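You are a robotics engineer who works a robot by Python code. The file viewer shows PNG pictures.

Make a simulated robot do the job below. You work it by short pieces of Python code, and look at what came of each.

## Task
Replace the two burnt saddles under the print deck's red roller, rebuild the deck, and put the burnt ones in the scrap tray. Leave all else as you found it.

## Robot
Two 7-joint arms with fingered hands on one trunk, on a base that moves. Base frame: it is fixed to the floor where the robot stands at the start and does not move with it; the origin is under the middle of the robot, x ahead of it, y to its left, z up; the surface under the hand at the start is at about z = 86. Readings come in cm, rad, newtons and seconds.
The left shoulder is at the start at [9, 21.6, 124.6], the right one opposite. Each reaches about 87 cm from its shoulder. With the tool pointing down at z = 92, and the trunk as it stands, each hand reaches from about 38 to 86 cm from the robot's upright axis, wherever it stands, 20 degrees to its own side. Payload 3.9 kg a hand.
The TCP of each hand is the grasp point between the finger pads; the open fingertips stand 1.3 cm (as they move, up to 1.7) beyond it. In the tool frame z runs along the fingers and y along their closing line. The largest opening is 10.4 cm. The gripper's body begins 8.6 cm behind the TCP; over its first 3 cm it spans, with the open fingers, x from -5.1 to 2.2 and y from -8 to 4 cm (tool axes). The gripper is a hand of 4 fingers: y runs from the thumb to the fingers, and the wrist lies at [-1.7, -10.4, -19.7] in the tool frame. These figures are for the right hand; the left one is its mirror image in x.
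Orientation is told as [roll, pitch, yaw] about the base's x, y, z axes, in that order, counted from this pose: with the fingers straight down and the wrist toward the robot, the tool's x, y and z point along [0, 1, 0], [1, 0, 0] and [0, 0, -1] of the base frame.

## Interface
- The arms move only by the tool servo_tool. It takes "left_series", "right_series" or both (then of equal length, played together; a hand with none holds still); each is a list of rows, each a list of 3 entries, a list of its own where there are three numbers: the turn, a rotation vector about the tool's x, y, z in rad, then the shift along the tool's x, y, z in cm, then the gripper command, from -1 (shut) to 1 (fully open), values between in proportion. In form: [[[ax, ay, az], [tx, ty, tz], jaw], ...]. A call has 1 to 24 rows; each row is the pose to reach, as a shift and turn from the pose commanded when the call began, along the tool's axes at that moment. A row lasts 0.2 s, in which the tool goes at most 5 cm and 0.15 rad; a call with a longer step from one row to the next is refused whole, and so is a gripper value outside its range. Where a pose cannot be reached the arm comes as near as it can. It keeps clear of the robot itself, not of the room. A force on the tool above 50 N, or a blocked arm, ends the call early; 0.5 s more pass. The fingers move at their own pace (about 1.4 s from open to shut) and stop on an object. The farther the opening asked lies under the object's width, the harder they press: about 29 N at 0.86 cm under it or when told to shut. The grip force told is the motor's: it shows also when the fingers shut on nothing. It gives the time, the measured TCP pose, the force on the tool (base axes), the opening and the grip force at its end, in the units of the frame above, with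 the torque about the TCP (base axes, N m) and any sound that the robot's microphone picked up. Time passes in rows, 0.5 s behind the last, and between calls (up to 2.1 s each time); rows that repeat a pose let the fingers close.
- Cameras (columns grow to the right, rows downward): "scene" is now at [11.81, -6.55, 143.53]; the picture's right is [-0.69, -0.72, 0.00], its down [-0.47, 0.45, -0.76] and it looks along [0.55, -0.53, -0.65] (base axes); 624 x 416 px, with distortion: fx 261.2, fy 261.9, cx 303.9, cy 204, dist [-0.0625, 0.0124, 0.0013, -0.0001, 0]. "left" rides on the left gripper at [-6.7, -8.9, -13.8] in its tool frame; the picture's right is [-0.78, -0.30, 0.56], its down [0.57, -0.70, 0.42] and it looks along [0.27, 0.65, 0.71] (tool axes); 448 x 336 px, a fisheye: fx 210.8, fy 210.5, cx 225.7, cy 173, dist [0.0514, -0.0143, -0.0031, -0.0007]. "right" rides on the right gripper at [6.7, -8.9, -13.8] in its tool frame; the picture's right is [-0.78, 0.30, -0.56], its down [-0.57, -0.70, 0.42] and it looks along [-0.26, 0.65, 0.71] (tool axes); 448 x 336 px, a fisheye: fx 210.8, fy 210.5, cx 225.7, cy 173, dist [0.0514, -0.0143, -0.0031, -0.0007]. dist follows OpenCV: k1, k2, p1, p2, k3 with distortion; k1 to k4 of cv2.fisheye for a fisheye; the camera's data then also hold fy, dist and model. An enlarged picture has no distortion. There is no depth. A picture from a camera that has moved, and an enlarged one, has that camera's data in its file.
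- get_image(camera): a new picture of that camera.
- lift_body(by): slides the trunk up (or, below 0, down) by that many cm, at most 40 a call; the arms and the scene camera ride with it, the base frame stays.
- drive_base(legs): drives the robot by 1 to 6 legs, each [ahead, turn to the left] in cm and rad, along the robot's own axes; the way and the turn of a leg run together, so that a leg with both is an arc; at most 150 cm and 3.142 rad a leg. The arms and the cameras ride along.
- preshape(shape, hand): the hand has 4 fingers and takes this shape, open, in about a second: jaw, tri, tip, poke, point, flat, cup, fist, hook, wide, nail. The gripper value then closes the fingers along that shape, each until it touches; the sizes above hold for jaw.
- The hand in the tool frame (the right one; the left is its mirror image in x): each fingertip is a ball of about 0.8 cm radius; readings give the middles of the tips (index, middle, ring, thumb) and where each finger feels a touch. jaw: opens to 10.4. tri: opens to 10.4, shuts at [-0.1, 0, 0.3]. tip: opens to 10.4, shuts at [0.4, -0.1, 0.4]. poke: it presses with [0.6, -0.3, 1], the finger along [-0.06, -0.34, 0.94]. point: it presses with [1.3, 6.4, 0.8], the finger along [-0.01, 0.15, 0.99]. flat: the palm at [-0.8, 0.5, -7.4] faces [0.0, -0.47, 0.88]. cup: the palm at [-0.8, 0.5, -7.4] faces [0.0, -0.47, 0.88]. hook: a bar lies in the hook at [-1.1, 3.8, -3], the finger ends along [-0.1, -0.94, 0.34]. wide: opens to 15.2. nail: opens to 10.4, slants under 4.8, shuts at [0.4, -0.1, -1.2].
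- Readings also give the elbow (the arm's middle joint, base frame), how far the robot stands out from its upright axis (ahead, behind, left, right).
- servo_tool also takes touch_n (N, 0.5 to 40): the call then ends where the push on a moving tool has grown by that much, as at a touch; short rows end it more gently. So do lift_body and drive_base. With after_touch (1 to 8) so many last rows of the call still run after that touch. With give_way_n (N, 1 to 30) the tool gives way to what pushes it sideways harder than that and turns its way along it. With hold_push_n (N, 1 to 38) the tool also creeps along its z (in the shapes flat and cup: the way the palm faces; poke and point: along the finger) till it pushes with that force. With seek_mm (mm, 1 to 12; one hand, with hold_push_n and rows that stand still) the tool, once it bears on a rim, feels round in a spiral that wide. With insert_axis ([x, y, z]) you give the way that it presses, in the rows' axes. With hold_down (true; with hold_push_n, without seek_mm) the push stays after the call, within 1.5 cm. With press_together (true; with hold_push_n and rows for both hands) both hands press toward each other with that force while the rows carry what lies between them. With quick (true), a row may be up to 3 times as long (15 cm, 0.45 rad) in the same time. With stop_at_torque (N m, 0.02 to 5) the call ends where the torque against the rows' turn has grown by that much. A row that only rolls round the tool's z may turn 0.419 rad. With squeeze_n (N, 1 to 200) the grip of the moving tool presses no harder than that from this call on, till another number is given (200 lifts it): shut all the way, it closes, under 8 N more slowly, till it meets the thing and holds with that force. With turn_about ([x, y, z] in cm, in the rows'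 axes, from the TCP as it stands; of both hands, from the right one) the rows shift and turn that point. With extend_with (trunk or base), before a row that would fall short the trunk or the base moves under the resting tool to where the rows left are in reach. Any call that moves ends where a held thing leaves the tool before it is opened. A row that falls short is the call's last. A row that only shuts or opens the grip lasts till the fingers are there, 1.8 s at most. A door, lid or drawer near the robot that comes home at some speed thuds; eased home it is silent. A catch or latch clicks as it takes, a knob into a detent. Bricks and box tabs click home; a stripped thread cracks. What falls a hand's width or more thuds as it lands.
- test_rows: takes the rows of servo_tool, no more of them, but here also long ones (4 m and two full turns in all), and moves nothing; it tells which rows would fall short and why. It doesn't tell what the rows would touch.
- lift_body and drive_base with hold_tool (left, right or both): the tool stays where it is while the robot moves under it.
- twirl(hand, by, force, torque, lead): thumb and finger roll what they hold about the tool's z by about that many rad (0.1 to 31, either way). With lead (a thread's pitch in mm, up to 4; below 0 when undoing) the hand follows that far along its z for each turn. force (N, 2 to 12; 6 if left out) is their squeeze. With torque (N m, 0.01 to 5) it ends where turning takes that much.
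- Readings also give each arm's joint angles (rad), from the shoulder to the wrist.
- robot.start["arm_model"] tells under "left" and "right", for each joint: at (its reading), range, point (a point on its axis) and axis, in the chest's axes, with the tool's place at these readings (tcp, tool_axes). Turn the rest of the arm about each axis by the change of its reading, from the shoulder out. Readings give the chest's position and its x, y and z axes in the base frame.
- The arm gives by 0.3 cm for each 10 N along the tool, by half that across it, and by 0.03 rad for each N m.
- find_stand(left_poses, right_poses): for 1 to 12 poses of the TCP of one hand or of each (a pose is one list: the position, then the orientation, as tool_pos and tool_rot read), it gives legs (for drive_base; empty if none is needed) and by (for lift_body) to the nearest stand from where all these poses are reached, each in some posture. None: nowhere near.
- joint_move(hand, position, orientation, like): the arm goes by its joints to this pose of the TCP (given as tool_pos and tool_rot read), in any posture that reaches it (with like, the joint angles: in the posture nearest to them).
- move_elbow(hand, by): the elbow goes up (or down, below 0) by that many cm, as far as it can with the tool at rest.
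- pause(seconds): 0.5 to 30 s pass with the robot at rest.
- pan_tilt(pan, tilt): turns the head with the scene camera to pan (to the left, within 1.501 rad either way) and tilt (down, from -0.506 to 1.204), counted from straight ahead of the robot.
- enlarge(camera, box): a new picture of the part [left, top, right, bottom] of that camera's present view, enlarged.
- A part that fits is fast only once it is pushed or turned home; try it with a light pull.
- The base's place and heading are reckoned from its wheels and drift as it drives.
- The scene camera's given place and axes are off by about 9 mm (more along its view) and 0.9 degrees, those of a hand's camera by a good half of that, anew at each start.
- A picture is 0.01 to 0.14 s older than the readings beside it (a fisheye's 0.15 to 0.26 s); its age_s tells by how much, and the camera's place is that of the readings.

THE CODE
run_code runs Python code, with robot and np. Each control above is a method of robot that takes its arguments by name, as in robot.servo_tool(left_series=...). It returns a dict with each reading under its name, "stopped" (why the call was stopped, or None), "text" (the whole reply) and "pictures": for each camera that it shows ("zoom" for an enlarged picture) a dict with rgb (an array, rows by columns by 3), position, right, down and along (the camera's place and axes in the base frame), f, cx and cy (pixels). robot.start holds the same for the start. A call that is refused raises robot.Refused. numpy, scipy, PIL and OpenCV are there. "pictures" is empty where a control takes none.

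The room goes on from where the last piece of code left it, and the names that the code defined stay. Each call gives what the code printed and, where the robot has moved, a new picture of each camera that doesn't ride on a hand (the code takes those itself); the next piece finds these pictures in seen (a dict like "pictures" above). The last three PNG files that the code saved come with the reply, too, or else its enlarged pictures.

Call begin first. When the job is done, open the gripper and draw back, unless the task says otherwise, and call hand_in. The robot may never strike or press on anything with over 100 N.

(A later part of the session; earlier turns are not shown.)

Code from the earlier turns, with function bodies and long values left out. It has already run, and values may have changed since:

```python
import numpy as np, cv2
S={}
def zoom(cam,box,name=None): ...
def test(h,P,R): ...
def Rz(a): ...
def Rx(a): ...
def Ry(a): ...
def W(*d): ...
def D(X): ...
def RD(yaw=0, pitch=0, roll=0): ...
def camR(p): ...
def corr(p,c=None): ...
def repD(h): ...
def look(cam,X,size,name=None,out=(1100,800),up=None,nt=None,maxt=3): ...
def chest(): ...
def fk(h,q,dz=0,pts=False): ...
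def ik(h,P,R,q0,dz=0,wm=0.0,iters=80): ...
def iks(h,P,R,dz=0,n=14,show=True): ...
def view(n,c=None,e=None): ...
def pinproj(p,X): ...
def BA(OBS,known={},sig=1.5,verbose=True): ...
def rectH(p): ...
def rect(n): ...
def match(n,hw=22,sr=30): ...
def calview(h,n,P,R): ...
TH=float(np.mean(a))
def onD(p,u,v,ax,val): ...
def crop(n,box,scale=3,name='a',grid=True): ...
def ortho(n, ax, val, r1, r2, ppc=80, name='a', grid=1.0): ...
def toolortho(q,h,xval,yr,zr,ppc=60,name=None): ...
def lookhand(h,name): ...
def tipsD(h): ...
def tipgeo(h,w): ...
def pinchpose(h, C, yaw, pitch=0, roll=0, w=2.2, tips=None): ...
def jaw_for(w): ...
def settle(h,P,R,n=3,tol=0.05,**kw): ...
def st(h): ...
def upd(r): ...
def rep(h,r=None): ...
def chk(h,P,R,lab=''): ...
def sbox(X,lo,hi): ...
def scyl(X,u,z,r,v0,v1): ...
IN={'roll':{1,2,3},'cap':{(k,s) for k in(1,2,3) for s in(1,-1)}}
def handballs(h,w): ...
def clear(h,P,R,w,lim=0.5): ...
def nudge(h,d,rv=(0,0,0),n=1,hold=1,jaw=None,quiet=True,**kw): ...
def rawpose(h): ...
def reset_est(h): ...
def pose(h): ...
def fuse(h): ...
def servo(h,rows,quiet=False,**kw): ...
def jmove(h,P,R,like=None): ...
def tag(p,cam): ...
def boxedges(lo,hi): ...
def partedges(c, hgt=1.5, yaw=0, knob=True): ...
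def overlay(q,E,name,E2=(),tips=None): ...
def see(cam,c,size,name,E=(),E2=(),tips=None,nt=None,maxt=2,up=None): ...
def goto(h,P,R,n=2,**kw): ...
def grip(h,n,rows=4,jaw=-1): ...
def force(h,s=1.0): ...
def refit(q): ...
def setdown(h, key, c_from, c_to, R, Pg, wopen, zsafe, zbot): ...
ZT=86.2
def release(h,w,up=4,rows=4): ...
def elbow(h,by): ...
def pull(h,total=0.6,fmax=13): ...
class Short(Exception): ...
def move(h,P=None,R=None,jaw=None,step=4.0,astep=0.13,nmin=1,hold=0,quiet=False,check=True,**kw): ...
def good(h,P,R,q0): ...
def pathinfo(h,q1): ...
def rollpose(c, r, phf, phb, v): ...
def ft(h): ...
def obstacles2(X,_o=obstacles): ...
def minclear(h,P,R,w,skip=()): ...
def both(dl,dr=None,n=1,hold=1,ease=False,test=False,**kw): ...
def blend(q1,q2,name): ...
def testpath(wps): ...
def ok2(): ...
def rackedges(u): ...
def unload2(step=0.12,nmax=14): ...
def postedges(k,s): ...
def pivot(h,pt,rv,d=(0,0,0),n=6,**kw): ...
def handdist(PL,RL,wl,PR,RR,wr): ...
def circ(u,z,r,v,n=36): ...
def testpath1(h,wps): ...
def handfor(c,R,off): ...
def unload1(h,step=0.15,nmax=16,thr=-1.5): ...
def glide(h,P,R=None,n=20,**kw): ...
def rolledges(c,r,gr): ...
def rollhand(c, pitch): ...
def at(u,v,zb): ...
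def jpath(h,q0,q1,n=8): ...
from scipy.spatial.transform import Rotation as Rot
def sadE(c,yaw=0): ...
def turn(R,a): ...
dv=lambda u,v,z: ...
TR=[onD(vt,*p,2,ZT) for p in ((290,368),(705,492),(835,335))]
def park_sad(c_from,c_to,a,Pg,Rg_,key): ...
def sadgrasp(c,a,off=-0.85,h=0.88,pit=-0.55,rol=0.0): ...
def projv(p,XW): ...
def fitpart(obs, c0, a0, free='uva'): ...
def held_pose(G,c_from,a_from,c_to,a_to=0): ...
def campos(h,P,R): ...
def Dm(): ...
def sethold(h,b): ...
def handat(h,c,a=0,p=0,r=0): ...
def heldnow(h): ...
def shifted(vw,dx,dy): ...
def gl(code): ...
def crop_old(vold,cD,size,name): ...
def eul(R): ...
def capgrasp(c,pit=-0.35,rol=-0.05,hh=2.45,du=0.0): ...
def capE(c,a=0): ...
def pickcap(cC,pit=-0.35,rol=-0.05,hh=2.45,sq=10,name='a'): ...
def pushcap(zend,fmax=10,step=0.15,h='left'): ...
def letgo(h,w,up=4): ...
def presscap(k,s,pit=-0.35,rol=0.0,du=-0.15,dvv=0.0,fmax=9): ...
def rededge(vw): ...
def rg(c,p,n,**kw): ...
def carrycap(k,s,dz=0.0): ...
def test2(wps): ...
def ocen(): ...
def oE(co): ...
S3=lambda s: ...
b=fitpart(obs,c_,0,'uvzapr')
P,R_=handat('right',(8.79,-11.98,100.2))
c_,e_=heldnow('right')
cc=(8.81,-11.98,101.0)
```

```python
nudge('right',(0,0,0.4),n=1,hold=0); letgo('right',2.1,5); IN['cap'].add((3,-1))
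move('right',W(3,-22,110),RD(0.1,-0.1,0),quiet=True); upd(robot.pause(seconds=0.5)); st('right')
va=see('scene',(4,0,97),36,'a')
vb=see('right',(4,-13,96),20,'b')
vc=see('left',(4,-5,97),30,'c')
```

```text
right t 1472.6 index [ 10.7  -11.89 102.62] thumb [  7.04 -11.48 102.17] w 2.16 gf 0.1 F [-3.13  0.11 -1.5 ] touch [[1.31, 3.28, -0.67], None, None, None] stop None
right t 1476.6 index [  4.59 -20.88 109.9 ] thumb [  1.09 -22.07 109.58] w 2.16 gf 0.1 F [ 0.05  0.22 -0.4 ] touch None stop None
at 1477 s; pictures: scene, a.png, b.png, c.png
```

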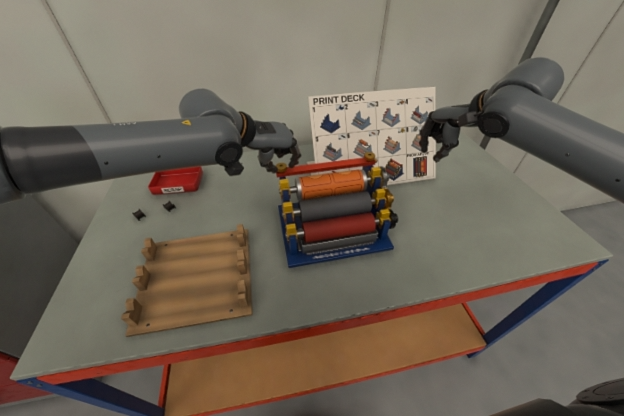

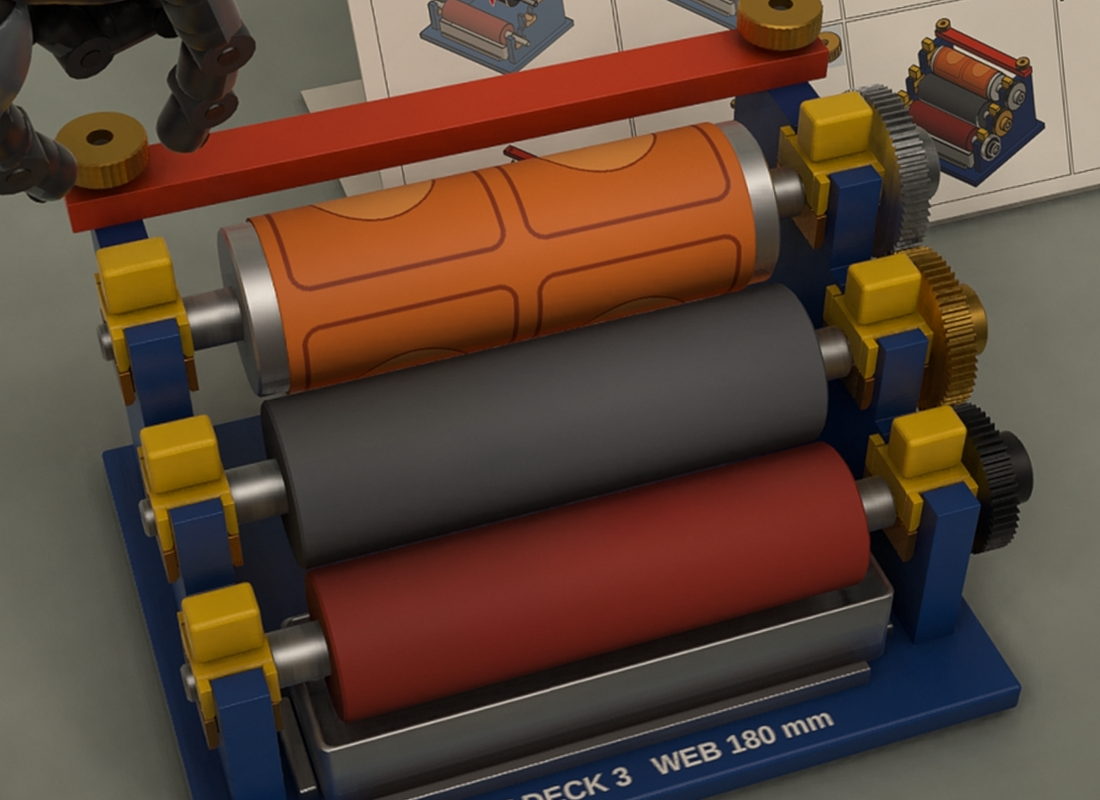

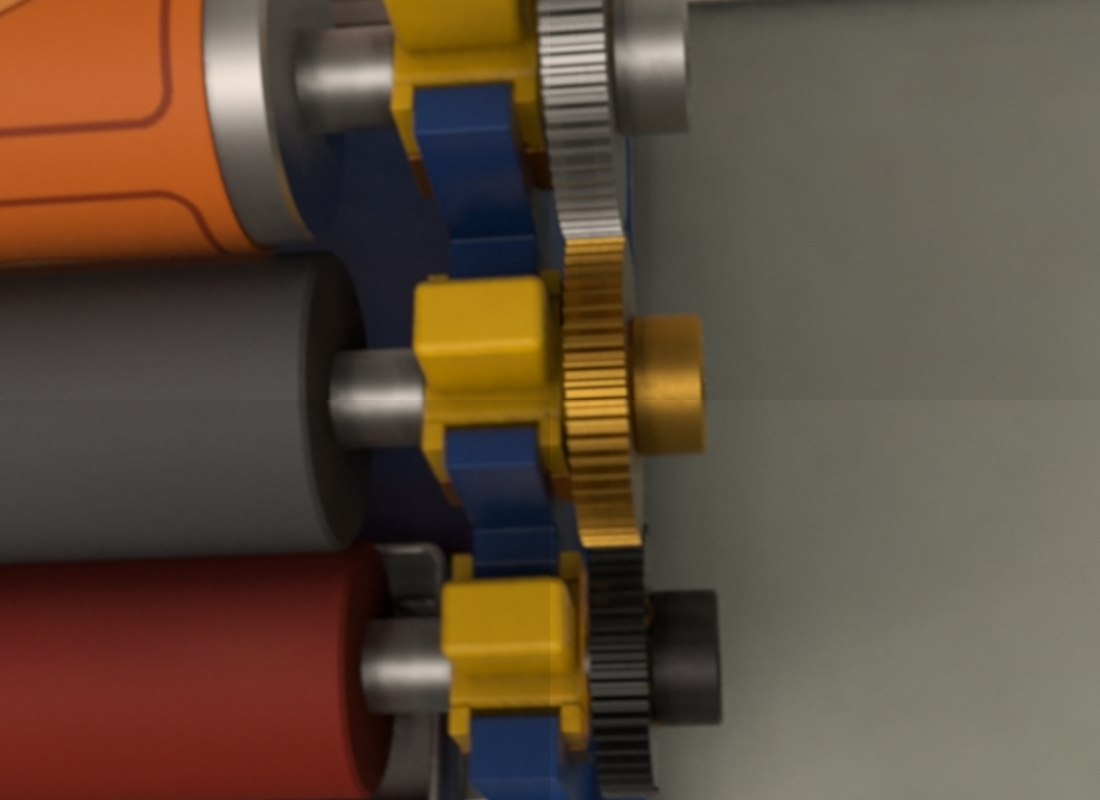

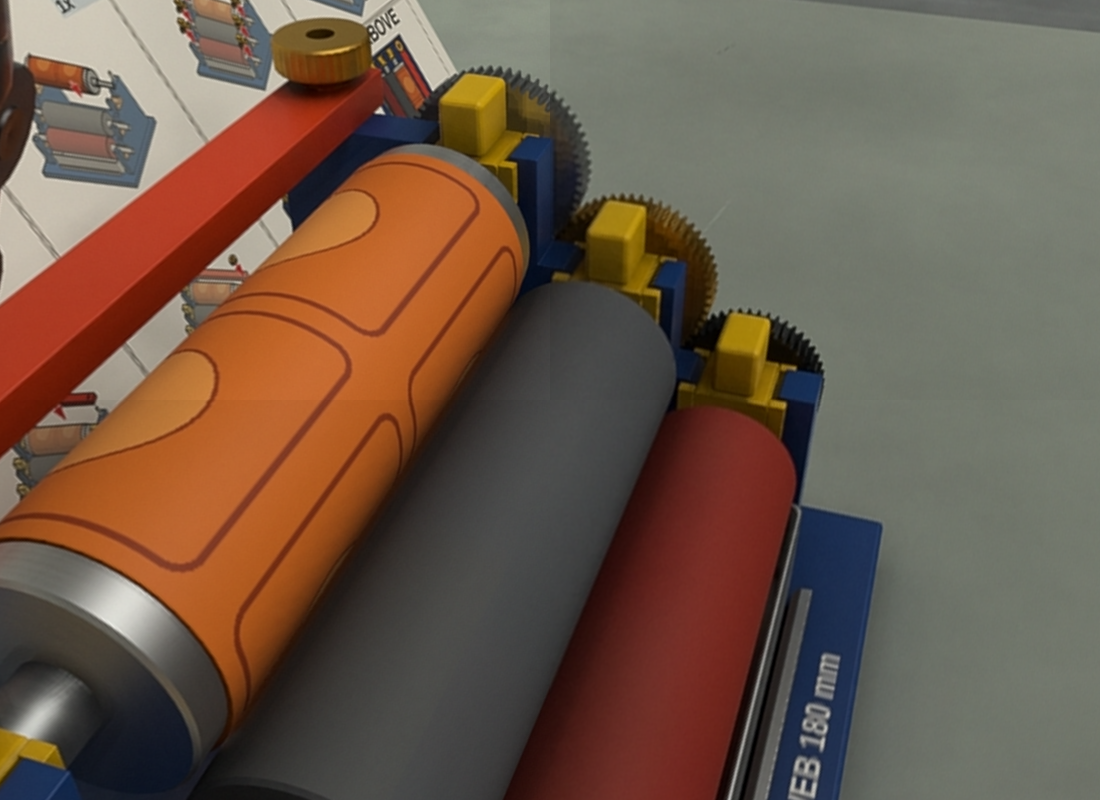

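```python
print(S['left_shape'],S['trunk travel left (down, up)'],S['robot x, y, heading'],S['left_joint angles'],D(np.array(S['chest position'])))
print(TR)
va=see('scene',(29,50,87),34,'a')
for c in [(21.85,56.8),(23.85,47.9),(35,50),(35,44)]:
  for a in (0.7,1.0,1.3):
    for pit in (-0.55,-0.3):
        P,R_=sadgrasp((c[0],c[1],ZT+0.3),a,pit=pit)
        try:
            q=iks('left',P,R_)
            print(c,a,pit,D(P),eul(R_),len(q), np.round(q[0][1],2) if len(q) and not np.isscalar(q[0][1]) else q[:1])
        except Exception as e: print('err',e); break
```

```text
tip [-67.2, 26.8] [-9.17, -22.66, -0.235] [1.684, 0.874, -1.593, 1.738, 1.548, -0.449, -0.094] [-55.43  16.59 121.98]
[array([31.49, 55.27, 86.2 ]), array([30.19, 39.93, 86.2 ]), array([40.42, 38.9 , 86.2 ])]
   [ 0.8   0.88 -0.87  1.09  1.07 -0.45 -0.51] margin 1.05 elbow [-28.4   57.59 111.18]
   [ 0.67  0.6  -0.29  1.04  0.81 -0.7  -0.83] margin 1.00 elbow [-28.6   52.75 105.42]
   [ 1.07  0.97 -1.58  0.8  -0.41  0.21  1.45] margin 0.77 elbow [-26.2   57.77 116.37]
   [ 0.87  0.87 -0.97  0.69 -1.2   0.41  1.76] margin 0.66 elbow [-27.17  56.92 112.24]
   [ 1.56  0.75 -2.45  0.75 -2.51 -0.26 -1.99] margin 0.12 elbow [-20.47  50.48 124.73]
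   [1.31 0.01 2.08 0.98 2.75 0.91 0.83] margin 0.11 elbow [-19.88  36.53 113.28]
(21.85, 56.8) 0.7 -0.55 [21.28 56.44 87.87] [-0.59 -0.43  0.36] 6 [(array([ 0.8 ,  0.88, -0.87,  1.09,  1.07, -0.45, -0.51]), np.float64(1.0541310159868866))]
   [ 0.9   0.57 -0.23  0.69  1.03 -0.9  -0.99] margin 0.65 elbow [-23.86  50.58 110.34]
   [ 0.94  0.42  0.17  0.62  0.69 -0.98 -1.12] margin 0.58 elbow [-22.66  47.56 110.16]
   [1.28 0.26 2.1  0.64 2.41 0.97 1.21] margin 0.45 elbow [-19.85  43.53 114.33]
   [ 1.1   0.72 -1.47  0.26 -0.51  0.69  1.58] margin 0.22 elbow [-22.8   51.67 113.87]
   [ 1.06  0.65 -0.96  0.16 -1.02  0.76  1.58] margin 0.12 elbow [-22.24  50.28 113.56]
   [ 1.41  0.59 -2.46  0.3  -2.82 -0.66 -1.45] margin 0.04 elbow [-19.74  47.6  118.93]
(21.85, 56.8) 0.7 -0.3 [21.37 56.51 87.81] [-0.65 -0.24  0.18] 6 [(array([ 0.9 ,  0.57, -0.23,  0.69,  1.03, -0.9 , -0.99]), np.float64(0.651552364928805))]
   [ 0.87  0.89 -1.11  1.09  0.52 -0.5   0.34] margin 1.05 elbow [-27.47  57.13 112.04]
   [ 0.66  0.51 -0.31  1.03  0.32 -0.71 -0.27] margin 0.91 elbow [-28.36  50.53 104.09]
   [ 0.78  0.76 -0.49  0.82 -2.31  0.57  2.61] margin 0.39 elbow [-27.41  55.46 109.68]
   [ 1.19 -0.13  1.78  1.05  2.83  0.7   1.25] margin 0.03 elbow [-21.69  33.54 110.11]
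(21.85, 56.8) 1.0 -0.55 [21.41 56.29 87.87] [-0.3  -0.31  0.46] 4 [(array([ 0.87,  0.89, -1.11,  1.09,  0.52, -0.5 ,  0.34]), np.float64(1.0548556214237148))]
   [ 0.86  0.74 -0.72  0.92  0.95 -0.69 -0.23] margin 0.89 elbow [-25.93  54.27 110.62]
   [ 0.8   0.54 -0.28  0.87  0.67 -0.83 -0.43] margin 0.83 elbow [-25.56  50.46 107.46]
   [ 0.86  0.29  0.26  0.78  0.29 -0.92 -0.7 ] margin 0.69 elbow [-23.81  44.85 106.85]
   [ 1.03  0.81 -1.11  0.51 -1.34  0.53  2.31] margin 0.48 elbow [-24.26  54.47 114.49]
   [1.31 0.07 2.02 0.88 2.49 0.83 1.43] margin 0.37 elbow [-19.54  38.07 114.03]
(21.85, 56.8) 1.0 -0.3 [21.47 56.38 87.81] [-0.35 -0.18  0.24] 5 [(array([ 0.86,  0.74, -0.72,  0.92,  0.95, -0.69, -0.23]), np.float64(0.8862316529742342))]
   [ 0.81  0.65 -0.8   0.96  0.21 -0.79  0.47] margin 0.93 elbow [-26.33  52.41 107.99]
   [ 0.73  0.43 -0.37  0.9  -0.03 -0.81  0.19] margin 0.83 elbow [-26.57  47.96 104.62]
   [ 0.78  0.13  0.24  0.82 -0.41 -0.75 -0.15] margin 0.53 elbow [-25.41  40.79 103.84]
   [ 1.39  0.81 -1.86  0.74 -2.04  0.49 -2.6 ] margin 0.40 elbow [-21.25  51.98 121.53]
   [ 1.13 -0.18  1.58  1.06  2.53  0.54  1.86] margin 0.22 elbow [-22.5   32.64 109.  ]
(21.85, 56.8) 1.3 -0.55 [21.58 56.18 87.87] [-0.03 -0.16  0.53] 5 [(array([ 0.81,  0.65, -0.8 ,  0.96,  0.21, -0.79,  0.47]), np.float64(0.9258017673143338))]
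   [ 0.87  0.7  -0.8   0.92  0.61 -0.76  0.31] margin 0.89 elbow [-25.49  53.21 110.12]
   [ 0.8   0.48 -0.33  0.85  0.33 -0.85  0.05] margin 0.82 elbow [-25.31  48.96 106.78]
   [ 0.85  0.25  0.17  0.78 -0.01 -0.87 -0.21] margin 0.65 elbow [-24.03  43.6  106.13]
   [ 1.3  -0.04  1.91  0.96  2.4   0.67  1.83] margin 0.37 elbow [-19.98  35.33 113.33]
(21.85, 56.8) 1.3 -0.3 [21.61 56.29 87.81] [-0.05 -0.1   0.28] 4 [(array([ 0.87,  0.7 , -0.8 ,  0.92,  0.61, -0.76,  0.31]), np.float64(0.8860306272857625))]
   [ 0.73  0.53 -0.48  1.05  0.64 -0.66 -0.53] margin 0.93 elbow [-26.91  50.23 105.52]
   [ 1.22  0.88 -1.75  1.06  0.6  -0.15  0.61] margin 0.81 elbow [-23.48  54.92 118.21]
   [ 1.    0.79 -1.1   0.72 -1.48  0.36  2.16] margin 0.68 elbow [-24.48  54.14 113.35]
   [ 1.31 -0.16  1.97  1.01  2.79  0.81  0.96] margin 0.07 elbow [-20.98  31.73 112.59]
   [ 1.64  0.57 -2.54  0.77 -2.43 -0.15 -1.88] margin 0.02 elbow [-18.73  45.28 125.36]
(23.85, 47.9) 0.7 -0.55 [23.28 47.54 87.87] [-0.59 -0.43  0.36] 5 [(array([ 0.73,  0.53, -0.48,  1.05,  0.64, -0.66, -0.53]), np.float64(0.9305841062930051))]
   [ 0.92  0.5  -0.42  0.78  0.96 -0.82 -0.73] margin 0.74 elbow [-23.3   48.32 109.51]
   [ 0.94  0.28  0.1   0.7   0.56 -0.94 -0.93] margin 0.66 elbow [-22.4   43.69 108.7 ]
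   [1.33 0.06 2.05 0.74 2.45 0.91 1.29] margin 0.41 elbow [-19.43  37.68 114.39]
   [ 1.08  0.62 -1.05  0.34 -1.15  0.64  1.87] margin 0.31 elbow [-21.84  49.37 113.55]
   [ 1.52  0.49 -2.55  0.47 -2.82 -0.5  -1.32] margin 0.02 elbow [-18.51  43.95 121.33]
(23.85, 47.9) 0.7 -0.3 [23.37 47.61 87.81] [-0.65 -0.24  0.18] 5 [(array([ 0.92,  0.5 , -0.42,  0.78,  0.96, -0.82, -0.73]), np.float64(0.7442490692243431))]
   [ 0.76  0.46 -0.54  0.98  0.2  -0.72  0.03] margin 0.86 elbow [-26.21  48.13 105.12]
   [ 0.84  0.58 -0.43  0.84 -2.63  0.66  2.81] margin 0.20 elbow [-25.13  51.04 108.57]
   [ 1.4   0.75 -1.88  0.76 -1.86  0.32 -2.9 ] margin 0.10 elbow [-20.55  50.5  121.36]
   [ 1.11 -0.25  1.51  1.04  2.77  0.63  1.56] margin 0.09 elbow [-23.43  30.74 108.37]
(23.85, 47.9) 1.0 -0.55 [23.41 47.39 87.87] [-0.3  -0.31  0.46] 4 [(array([ 0.76,  0.46, -0.54,  0.98,  0.2 , -0.72,  0.03]), np.float64(0.8614593960260964))]
   [ 0.87  0.48 -0.51  0.87  0.61 -0.79 -0.16] margin 0.84 elbow [-24.15  48.13 107.96]
   [ 0.86  0.25 -0.03  0.8   0.29 -0.87 -0.41] margin 0.66 elbow [-23.66  43.05 106.51]
   [ 1.13  0.7  -1.2   0.53 -1.54  0.52  2.61] margin 0.39 elbow [-22.03  51.08 115.23]
   [ 1.33 -0.09  1.93  0.9   2.47  0.75  1.59] margin 0.31 elbow [-20.13  33.57 113.67]
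(23.85, 47.9) 1.0 -0.3 [23.47 47.48 87.81] [-0.35 -0.18  0.24] 4 [(array([ 0.87,  0.48, -0.51,  0.87,  0.61, -0.79, -0.16]), np.float64(0.8368186398452091))]
   [ 0.86  0.38 -0.62  0.81 -0.03 -0.86  0.43] margin 0.77 elbow [-24.15  45.05 106.43]
   [ 1.42  0.61 -1.86  0.64 -2.06  0.59 -2.53] margin 0.47 elbow [-19.18  46.57 120.68]
   [ 1.24 -0.28  1.66  1.02  2.22  0.45  2.11] margin 0.12 elbow [-22.52  29.04 111.12]
(23.85, 47.9) 1.3 -0.55 [23.58 47.28 87.87] [-0.03 -0.16  0.53] 3 [(array([ 0.86,  0.38, -0.62,  0.81, -0.03, -0.86,  0.43]), np.float64(0.7746690561449606))]
   [ 0.9   0.44 -0.59  0.81  0.33 -0.85  0.32] margin 0.78 elbow [-23.46  46.43 108.08]
   [ 0.88  0.24 -0.17  0.74  0.03 -0.87  0.1 ] margin 0.64 elbow [-23.35  42.2  106.76]
   [ 0.97  0.04  0.37  0.66 -0.35 -0.82 -0.12] margin 0.44 elbow [-22.51  37.53 107.77]
   [ 1.34 -0.16  1.86  0.94  2.25  0.6   2.05] margin 0.24 elbow [-20.57  31.64 113.68]
   [ 1.3   0.67 -1.58  0.54 -1.72  0.55 -2.97] margin 0.04 elbow [-20.31  48.95 118.4 ]
(23.85, 47.9) 1.3 -0.3 [23.61 47.39 87.81] [-0.05 -0.1   0.28] 5 [(array([ 0.9 ,  0.44, -0.59,  0.81,  0.33, -0.85,  0.32]), np.float64(0.7766421460267658))]
(35, 50) 0.7 -0.55 [34.43 49.64 87.87] [-0.59 -0.43  0.36] 0 []
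(35, 50) 0.7 -0.3 [34.52 49.71 87.81] [-0.65 -0.24  0.18] 0 []
(35, 50) 1.0 -0.55 [34.56 49.49 87.87] [-0.3  -0.31  0.46] 0 []
(35, 50) 1.0 -0.3 [34.62 49.58 87.81] [-0.35 -0.18  0.24] 0 []
(35, 50) 1.3 -0.55 [34.73 49.38 87.87] [-0.03 -0.16  0.53] 0 []
(35, 50) 1.3 -0.3 [34.76 49.49 87.81] [-0.05 -0.1   0.28] 0 []
(35, 44) 0.7 -0.55 [34.43 43.64 87.87] [-0.59 -0.43  0.36] 0 []
(35, 44) 0.7 -0.3 [34.52 43.71 87.81] [-0.65 -0.24  0.18] 0 []
(35, 44) 1.0 -0.55 [34.56 43.49 87.87] [-0.3  -0.31  0.46] 0 []
(35, 44) 1.0 -0.3 [34.62 43.58 87.81] [-0.35 -0.18  0.24] 0 []
(35, 44) 1.3 -0.55 [34.73 43.38 87.87] [-0.03 -0.16  0.53] 0 []
(35, 44) 1.3 -0.3 [34.76 43.49 87.81] [-0.05 -0.1   0.28] 0 []
at 1477 s; pictures: a.png
```

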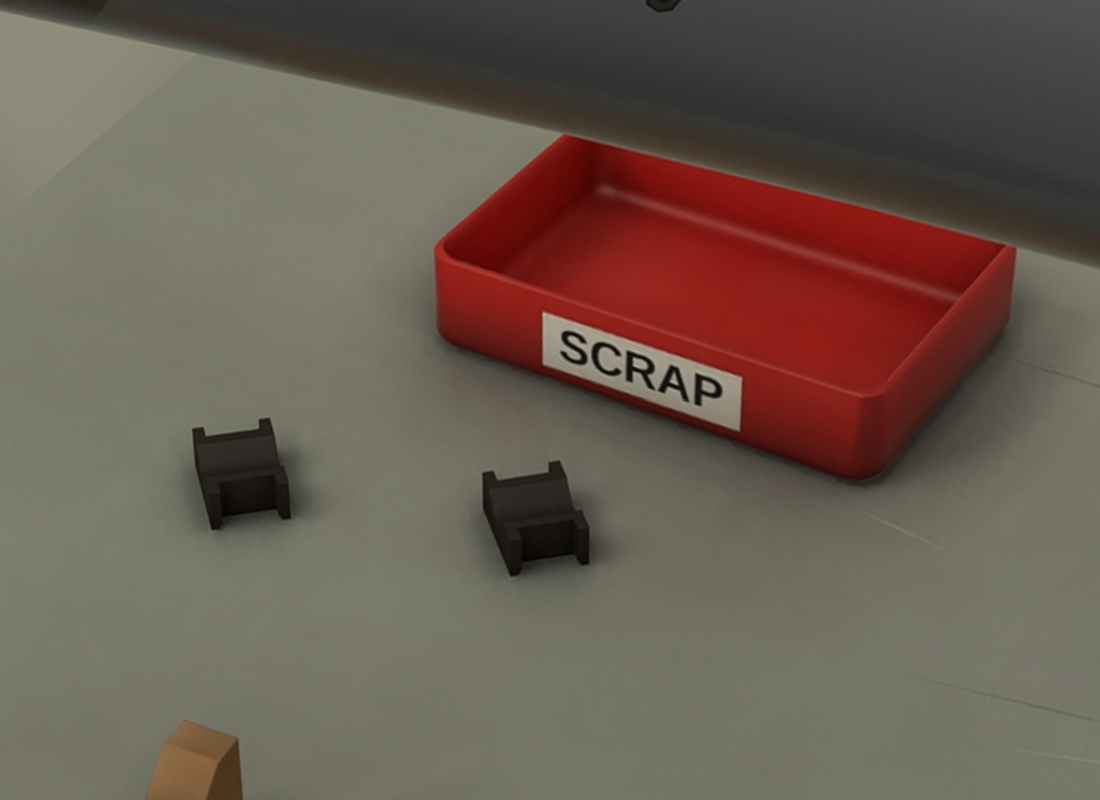

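```python
print(TH,S['stands out'])
def prow(P,R_):
    R00=np.array([[0,1,0],[1,0,0],[0,0,-1]]).T
    return list(map(float,P))+list(map(float,Rot.from_matrix(R_@R00.T).as_euler('xyz')))
print(prow(*rawpose('left')),S['left_tool_pos'],S['left_tool_rot'])
ps=[]
for c in [(21.85,56.8,ZT),(23.85,47.9,ZT),(36.5,50,ZT+0.3),(36,44,ZT+0.3),(36.5,50,ZT+7),(36,44,ZT+7)]:
    ps.append(prow(*sadgrasp(c,0.7)))
try:
    r=robot.find_stand(left_poses=ps); print(r['text'])
except Exception as e:
    print(e)
    r=robot.find_stand(left_poses=[[p[:3],p[3:]] for p in ps]); print(r['text'])
```

```text
-0.25738112898622456 [67.9, 24.4, 40.6, 57.6]
[51.78, -43.41, 107.4, 0.31300000000000006, -0.19199999999999995, -1.569] [51.78, -43.41, 107.4] [0.313, -0.192, -1.569]
legs: [[0.0, 1.25], [23.72, 0.0], [0.0, -2.82]]
by: -10.0
at 1477 s; pictures: scene
```

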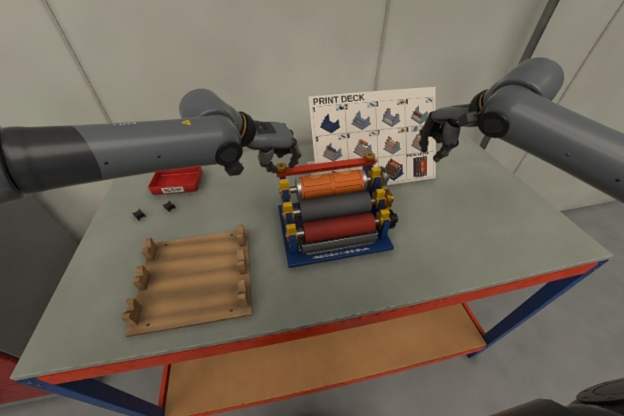

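```python
import io, contextlib
def virt(P,R_,dx,dth,dz):
    x,y,hd=S['robot x, y, heading']; o=np.array([x,y,0.]); f=np.array([np.cos(hd),np.sin(hd),0])
    Q=Rot.from_rotvec([0,0,-dth]).as_matrix()
    return o+Q@(P-o-f*dx)-np.array([0,0,dz]), Q@R_
def best(P,R_):
    with contextlib.redirect_stdout(io.StringIO()):
        q=iks('left',P,R_)
    return (round(float(q[0][1]),2),round(float(q[0][0][3]),2)) if len(q) else None
for dx,dth,dz in [(0,0,-10),(0,0,-16),(0,-0.3,0),(0,-0.3,-10),(0,-0.5,-10),(5,0,-10),(5,-0.3,-10)]:
    print(dx,dth,dz,[best(*virt(*sadgrasp(c,a,pit=pit),dx,dth,dz)) for c,a,pit in [((36,49.5,ZT+.3),1.0,-0.55),((36,44,ZT+.3),1.0,-0.55),((35.5,49.5,ZT+.3),1.0,-0.8),((35.5,44,ZT+.3),1.0,-0.8)]])
print(robot.start['text'][:1500])
```

```text
0 0 -10 [None, None, None, None]
0 0 -16 [None, None, None, None]
0 -0.3 0 [None, None, (0.3, 0.33), (0.38, 0.42)]
0 -0.3 -10 [(0.6, 0.64), (0.69, 0.72), (0.81, 0.84), (0.83, 0.87)]
0 -0.5 -10 [(0.94, 0.97), (1.01, 1.04), (1.06, 1.09), (1.1, 1.14)]
5 0 -10 [(0.5, 0.57), (0.52, 0.56), (0.67, 0.71), (0.68, 0.72)]
5 -0.3 -10 [(1.1, 1.14), (1.14, 1.18), (1.19, 1.22), (1.17, 1.24)]
t: 0.0
left_tool_pos: [60.68, -1.79, 125.3]
left_tool_rot: [0.0, 0.0, 0.0]
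left_ft_force: [-0.2, -0.6, 0.7]
left_wrist_torque: [0.0, 0.0, 0.03]
left_grip_width: 10.36
left_grip_force: 0.1
left_shape: jaw
left_fingertips: [[-1.18, 5.9, 0.34], [1.09, 6.01, 0.41], [3.52, 6.05, 0.01], [0.04, -5.97, 0.17]]
left_joint angles: [1.789, 0.738, -1.056, 1.302, -1.871, 1.581, -2.225]
left_elbow: [35.32, 28.93, 134.58]
right_tool_pos: [39.33, -46.1, 118.37]
right_tool_rot: [-0.001, 0.001, -0.001]
right_ft_force: [0.0, 0.3, 0.4]
right_wrist_torque: [0.01, 0.01, -0.02]
right_grip_width: 10.33
right_grip_force: 0.1
right_shape: jaw
right_fingertips: [[1.2, 5.85, 0.33], [-1.12, 6.01, 0.36], [-3.46, 5.89, 0.02], [0.0, -6.01, 0.18]]
right_joint angles: [0.03, 0.998, 0.831, 2.283, 1.283, -1.958, 0.274]
right_elbow: [9.64, -47.76, 108.49]
trunk travel left (down, up): [-67.5, 26.5]
robot x, y, heading: [-0.16, 0.01, 0.005]
stands out: [68.3, 23.5, 36.2, 54.9]
chest position: [-0.06, 0.16, 122.31]
chest axes: [[1.0, 0.0, -0.0002], [0.0, 1.0, 0.0001], [0.0002, -0.0001, 1.0]]
head pan, tilt: [-0.766, 0.71]
at 1477 s; pictures: none, as the robot has not moved
```

```python
move('left',W(8,14,113),RD(-1.2,-0.35,-0.05),quiet=True)
move('left',W(6,35,113),RD(-0.7,-0.35,0.15),quiet=True)
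move('left',W(2,58,112),RD(-0.25,-0.35,0.3),quiet=True); st('left'); print(S['left_joint angles'])
r=robot.pan_tilt(pan=0.0,tilt=1.2); upd(r)
im=robot.get_image(camera='scene')
from PIL import Image
Image.fromarray(im['pictures']['scene']['rgb']).resize((1248,832),Image.LANCZOS).save('a.png')
```

```text
left t 1480.9 index [  3.78  56.65 111.91] thumb [  0.2   58.81 111.32] w 2.57 gf 0.1 F [ 1.27 -0.49  0.3 ] touch None stop None
[1.513, 1.969, -1.67, 2.199, 0.922, -0.541, 0.579]
at 1482 s; pictures: scene, a.png
```

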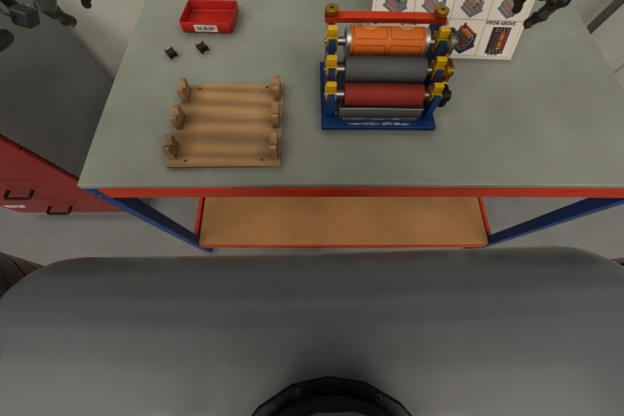

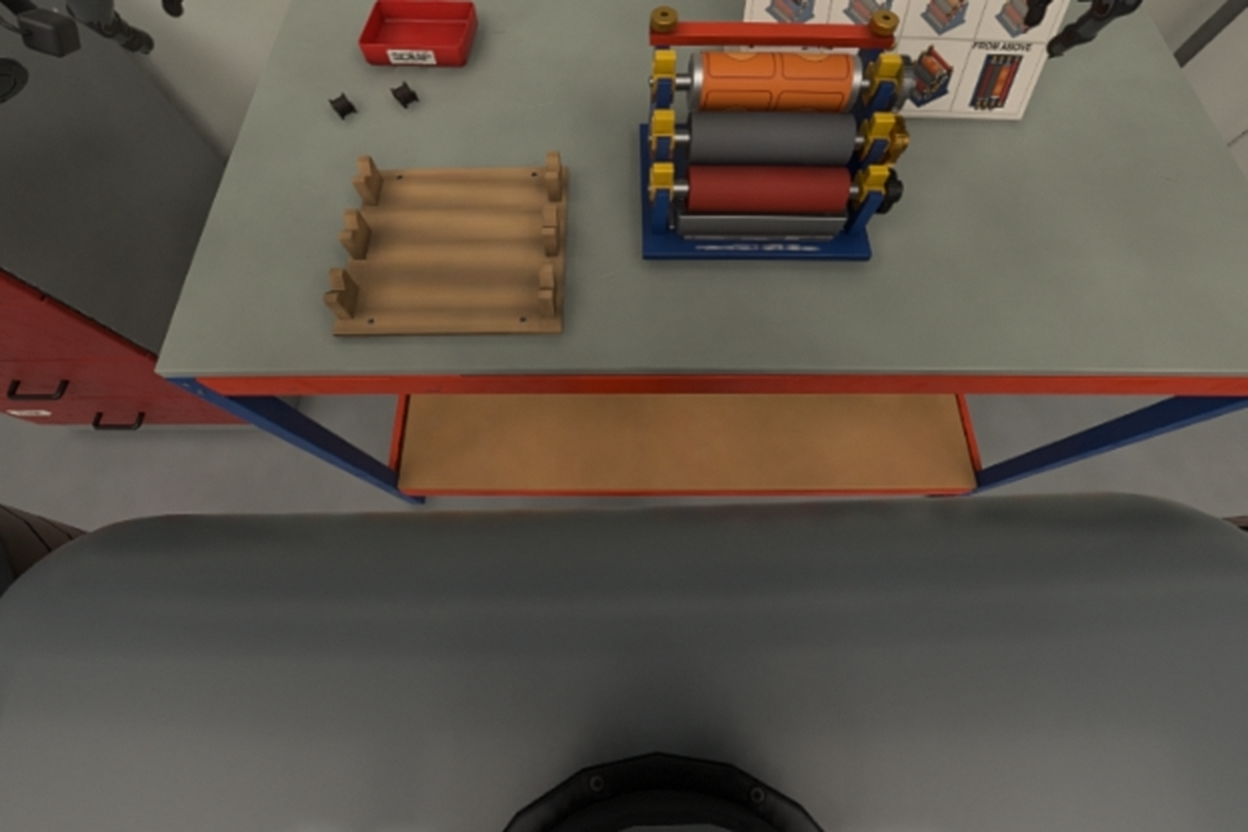

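```python
for dx,dth,dz in [(0,-0.5,-5),(0,-0.6,0),(0,-0.6,-5)]:
    print(dx,dth,dz,[best(*virt(*sadgrasp(c,a,pit=pit),dx,dth,dz)) for c,a,pit in [((36,49.5,ZT+.3),1.0,-0.55),((36,44,ZT+.3),1.0,-0.55),((36,49.5,ZT+.3),0.7,-0.55),((21.85,56.8,ZT),0.7,-0.55),((23.85,47.9,ZT),0.7,-0.55)]])
upd(robot.pan_tilt(pan=0.5,tilt=0.7))
r=robot.drive_base(legs=[[0,-0.25]]); upd(r); print(r['stopped'],r.get('heard'),S['robot x, y, heading'])
if not r['stopped']:
    r=robot.drive_base(legs=[[0,-0.25]]); upd(r); print(r['stopped'],r.get('heard'),S['robot x, y, heading'])
upd(robot.pause(seconds=0.5)); reset_est('left'); reset_est('right'); st('left'); st('right'); print(D(np.array(S['left_elbow'])),D(np.array(S['right_elbow'])))
```

```text
0 -0.5 -5 [(0.84, 0.87), (0.91, 0.95), (0.71, 0.75), (1.0, 1.51), (0.94, 1.58)]
0 -0.6 0 [(0.79, 0.83), (0.88, 0.92), (0.65, 0.69), (1.06, 1.45), (0.98, 1.53)]
0 -0.6 -5 [(0.94, 0.97), (1.02, 1.05), (0.81, 0.84), (0.98, 1.53), (0.9, 1.62)]
None None [-9.18, -22.89, -0.478]
None None [-9.4, -22.89, -0.725]
left t 1487.4 index [ 15.74  23.94 111.92] thumb [ 13.61  27.54 111.34] w 2.57 gf 0.1 F [-0.19 -0.46  0.9 ] touch None stop None
right t 1487.4 index [-20.35 -44.98 109.94] thumb [-24.   -44.35 109.63] w 2.16 gf 0.0 F [-0.34 -0.3  -0.2 ] touch None stop None
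[-25.12  56.66 132.26] [-67.99 -34.29 121.99]
at 1487 s; pictures: scene
```

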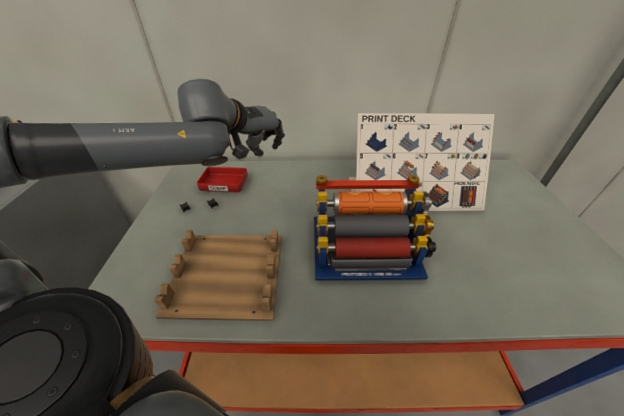

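```python
upd(robot.lift_body(by=-5)); upd(robot.pause(seconds=0.5)); reset_est('left'); reset_est('right')
cS=(23.85,47.9,ZT)
P,R_=sadgrasp(cS,0.7)
move('left',W(20,42,102),R_,jaw=jaw_for(3.4),quiet=True); st('left')
move('left',P+np.array([0,0,5]),R_,step=3,quiet=True); upd(robot.pause(seconds=0.5)); st('left'); print(S['left_joint angles'],D(np.array(S['left_elbow'])))
va=see('left',(23.85,47.9,ZT+1),10,'a',E=sadE(cS,0.7))
vb=see('scene',(23.85,47.9,ZT+1),10,'b',E=sadE(cS,0.7))
```

```text
left t 1490.6 index [ 21.45  40.01 101.58] thumb [ 18.32  43.72 101.52] w 3.31 gf 0.0 F [0.43 0.32 0.  ] touch None stop None
left t 1492.9 index [24.73 45.65 92.13] thumb [21.53 49.39 92.02] w 3.31 gf 0.0 F [0.4  0.83 0.9 ] touch None stop None
[0.988, 1.845, -1.676, 1.588, 0.19, -0.089, 1.11] [-22.1   56.44 124.45]
at 1493 s; pictures: scene, a.png, b.png
```

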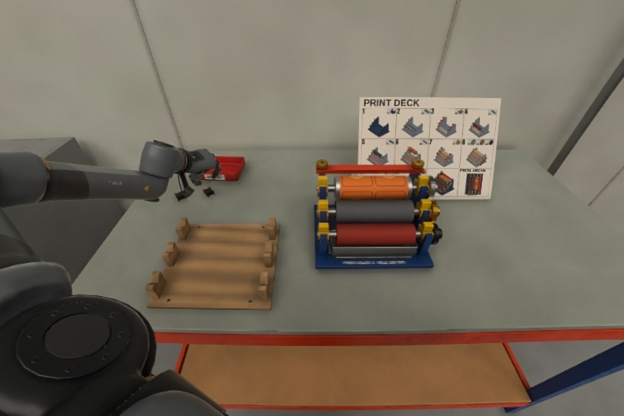

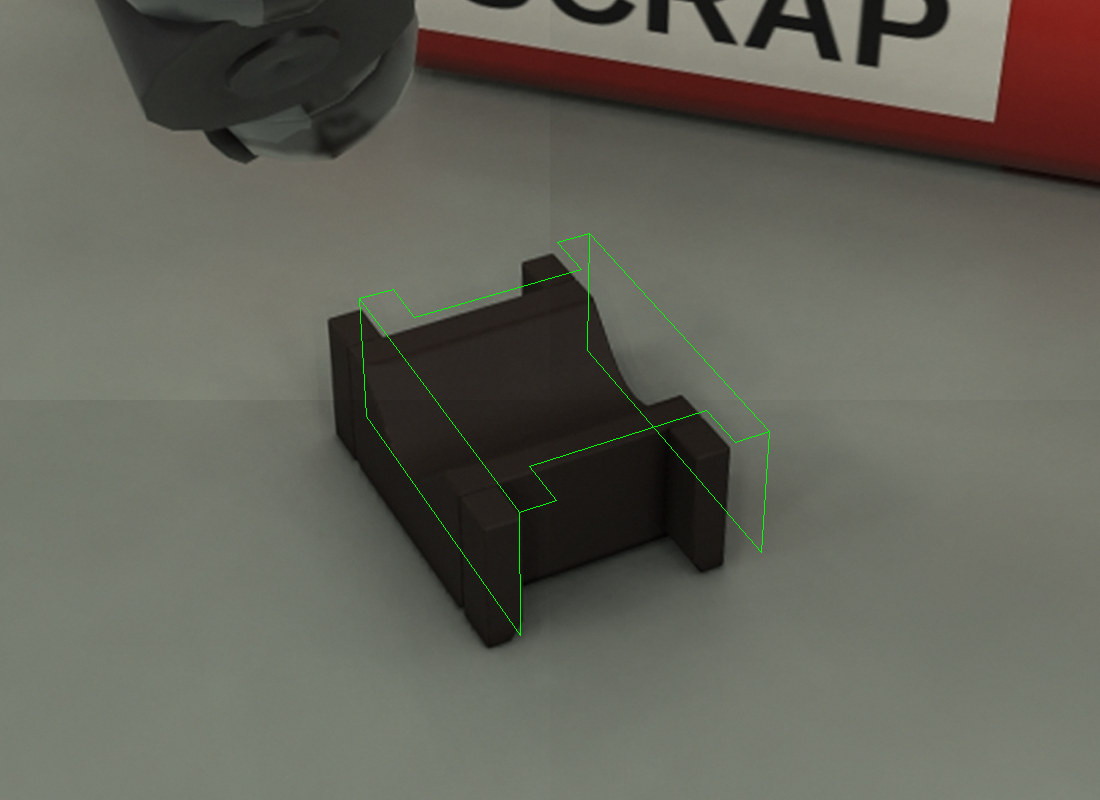

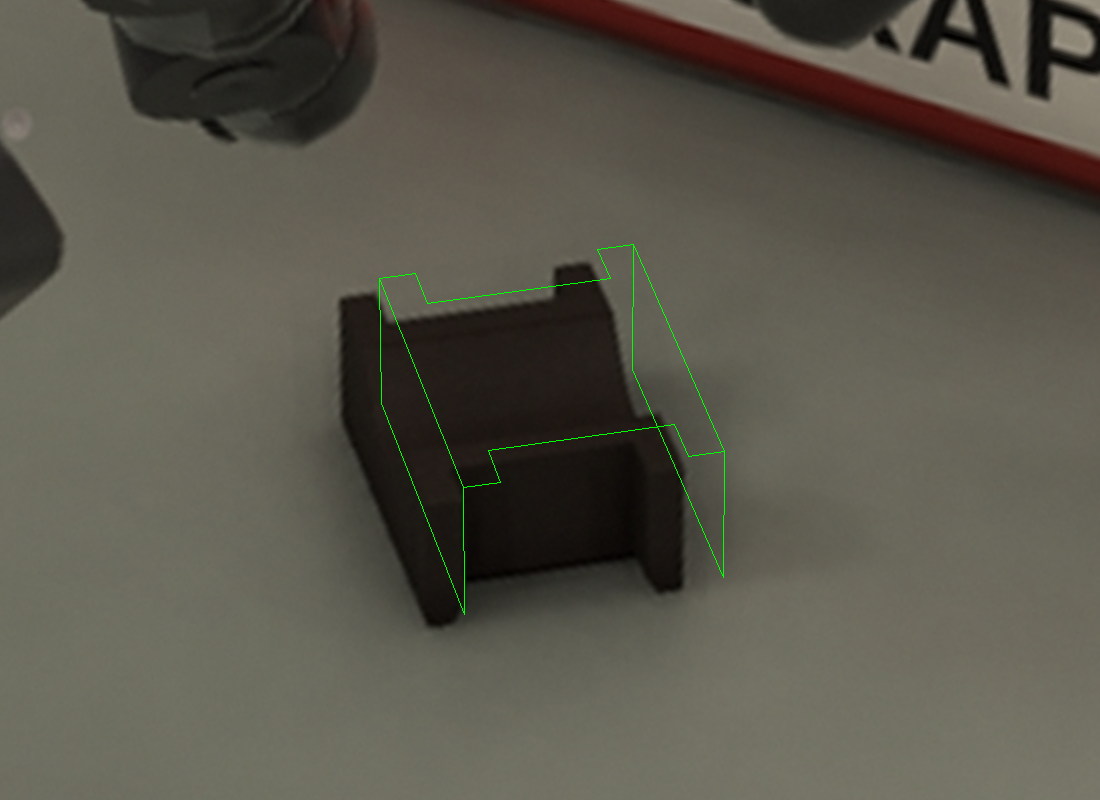

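```python
pts=np.array([p for e in sadE((0,0,0),0) for p in e]); print(pts.min(0),pts.max(0)); hx,hy,hz=pts.max(0)
obs=[(va,(hx,hy,hz),(328,319)),(va,(hx,-hy,hz),(554,254)),(va,(-hx,hy,hz),(484,529)),(va,(-hx,-hy,hz),(730,447)),(va,(-hx,hy,0),(486,649)),(va,(-hx,-hy,0),(724,566))]
b=fitpart(obs,cS,0.7,'uva')
obs2=[(vb,(hx,hy,hz),(339,297)),(vb,(hx,-hy,hz),(590,263)),(vb,(-hx,-hy,hz),(686,465)),(vb,(-hx,hy,0),(426,628)),(vb,(-hx,-hy,0),(684,590))]
b2=fitpart(obs2,cS,0.7,'uva')
cS=(b['u'],b['v'],ZT); aS=b['a']
P,R_=sadgrasp(cS,aS)
goto('left',P+np.array([0,0,2.5]),R_)
glide('left',P+np.array([0,0,0.3]),R_,n=8,touch_n=2); upd(robot.pause(seconds=0.5)); st('left')
va=see('left',np.array(cS)+[0,0,1],10,'a',E=sadE(cS,aS))
vb=see('scene',np.array(cS)+[0,0,1],10,'b',E=sadE(cS,aS))
```

```text
[-1.7 -1.2  0. ] [1.7 1.2 1.4]
{'u': 23.562, 'v': 48.16, 'z': 86.2, 'a': 0.707, 'p': 0.0, 'r': 0.0} rms 4.0
{'u': 23.468, 'v': 48.119, 'z': 86.2, 'a': 0.712, 'p': 0.0, 'r': 0.0} rms 2.0
[22.99 47.82 87.88] [ 0.58  0.15 -0.1 ] [0.   0.02 0.04] 3.31 0.0 
left t 1497.2 index [24.41 45.86 87.41] thumb [21.18 49.58 87.31] w 3.31 gf 0.0 F [0.  0.  0.1] touch None stop None
at 1497 s; pictures: scene, a.png, b.png
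```

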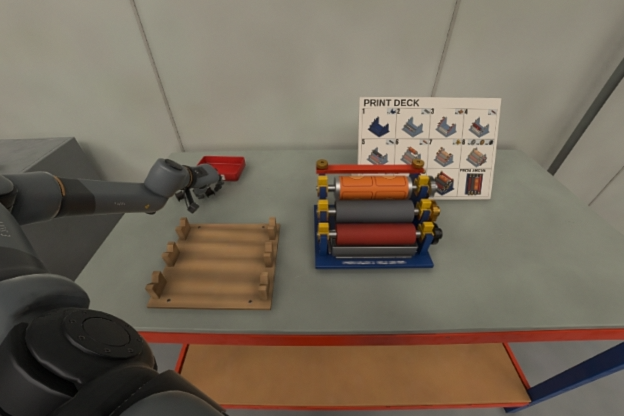

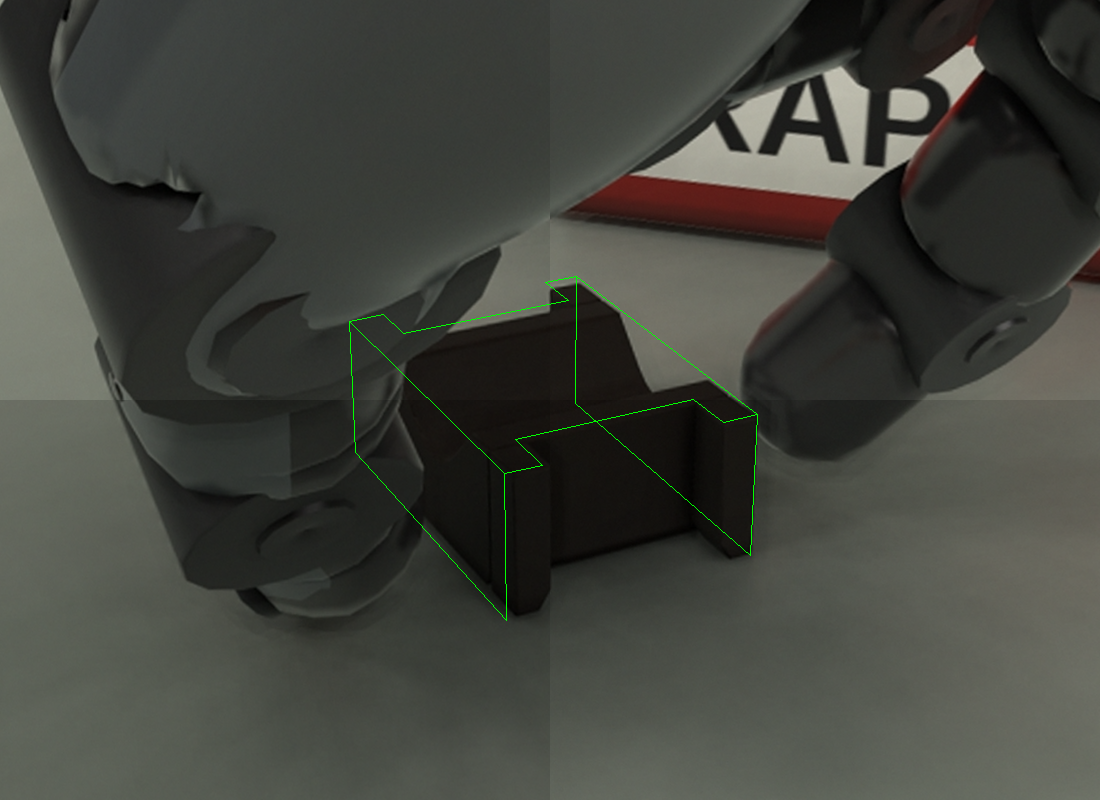

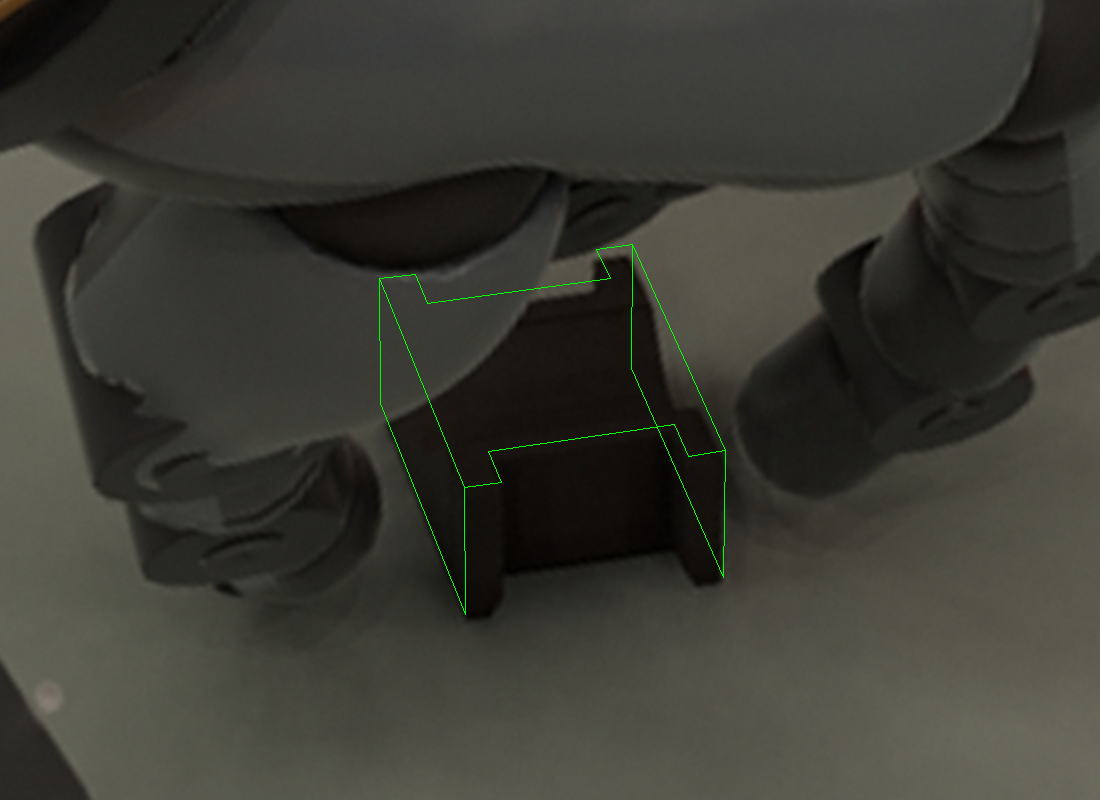

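```python
def pinchsad():
    r=nudge('left',(0,0,-0.45),n=5,hold=1,touch_n=1.5); st('left')
    upd(robot.pause(seconds=0.5)); reset_est('left')
    servo('left',[[[0,0,0],[0,0,0],jaw_for(2.5)]]*4,quiet=True); st('left')
    r=nudge('left',(0,0,-0.15),n=3,hold=1,touch_n=1.5); st('left')
    grip('left',10,rows=5); upd(robot.pause(seconds=0.5)); reset_est('left')
pinchsad()
sethold('left',dict(u=cS[0],v=cS[1],z=ZT,a=aS,p=0,r=0))
nudge('left',(0,0,2.4),n=4); upd(robot.pause(seconds=0.5)); st('left')
c_,e_=heldnow('left'); print(c_,e_)
va=see('left',c_+[0,0,1],10,'a',E=sadE(c_,aS))
```

```text
left t 1498.8 D [23.   47.77 87.71] F [-0.36 -0.61  1.3 ] w 3.27 gf 0.1 touch [None, None, None, [-0.42, -2.9, 1.32]] stop stopped in row 6 (left hand): the force on the tool changed by as much as was asked; the commanded pose now lies on the row's line, as far along as the tool got
left t 1498.8 index [24.42 45.81 87.24] thumb [21.19 49.53 87.15] w 3.27 gf 0.1 F [-0.36 -0.61  1.3 ] touch [None, None, None, [-0.42, -2.9, 1.32]] stop stopped in row 6 (left hand): the force on the tool changed by as much as was asked; the commanded pose now lies on the row's line, as far along as the tool got
left t 1501.6 index [24.11 46.16 87.2 ] thumb [21.64 49.02 87.25] w 2.12 gf 0.7 F [0.24 0.27 0.7 ] touch [[-0.71, 1.2, 0.47], None, None, [-0.27, -1.38, 0.56]] stop None
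left t 1502.7 D [22.99 47.77 87.68] F [-0.58 -0.15  0.4 ] w 2.28 gf 0.5 touch [[-0.69, 1.15, 0.35], None, None, [-0.25, -1.81, 0.89]] stop stopped in row 3 (left hand): the force on the tool changed by as much as was asked; the commanded pose now lies on the row's line, as far along as the tool got
left t 1502.7 index [24.2  46.13 87.19] thumb [21.64 49.01 87.22] w 2.28 gf 0.5 F [-0.58 -0.15  0.4 ] touch [[-0.69, 1.15, 0.35], None, None, [-0.25, -1.81, 0.89]] stop stopped in row 3 (left hand): the force on the tool changed by as much as was asked; the commanded pose now lies on the row's line, as far along as the tool got
left t 1503.8 index [24.02 46.2  87.14] thumb [21.78 48.87 87.22] w 1.86 gf 4.7 F [-1.17  0.11 -0.2 ] touch [[-0.65, 1.16, 0.35], None, None, [-0.19, -1.26, 0.32]] stop None
left t 1506.1 index [23.97 46.28 89.48] thumb [21.76 48.88 89.54] w 2.03 gf 9.9 F [ 1.07 -0.54 -0.2 ] touch [[-0.66, 1.24, 0.34], None, None, [-0.07, -1.19, 0.35]] stop None
[23.53 48.17 88.52] [0.   0.   0.71]
at 1506 s; pictures: scene, a.png
```

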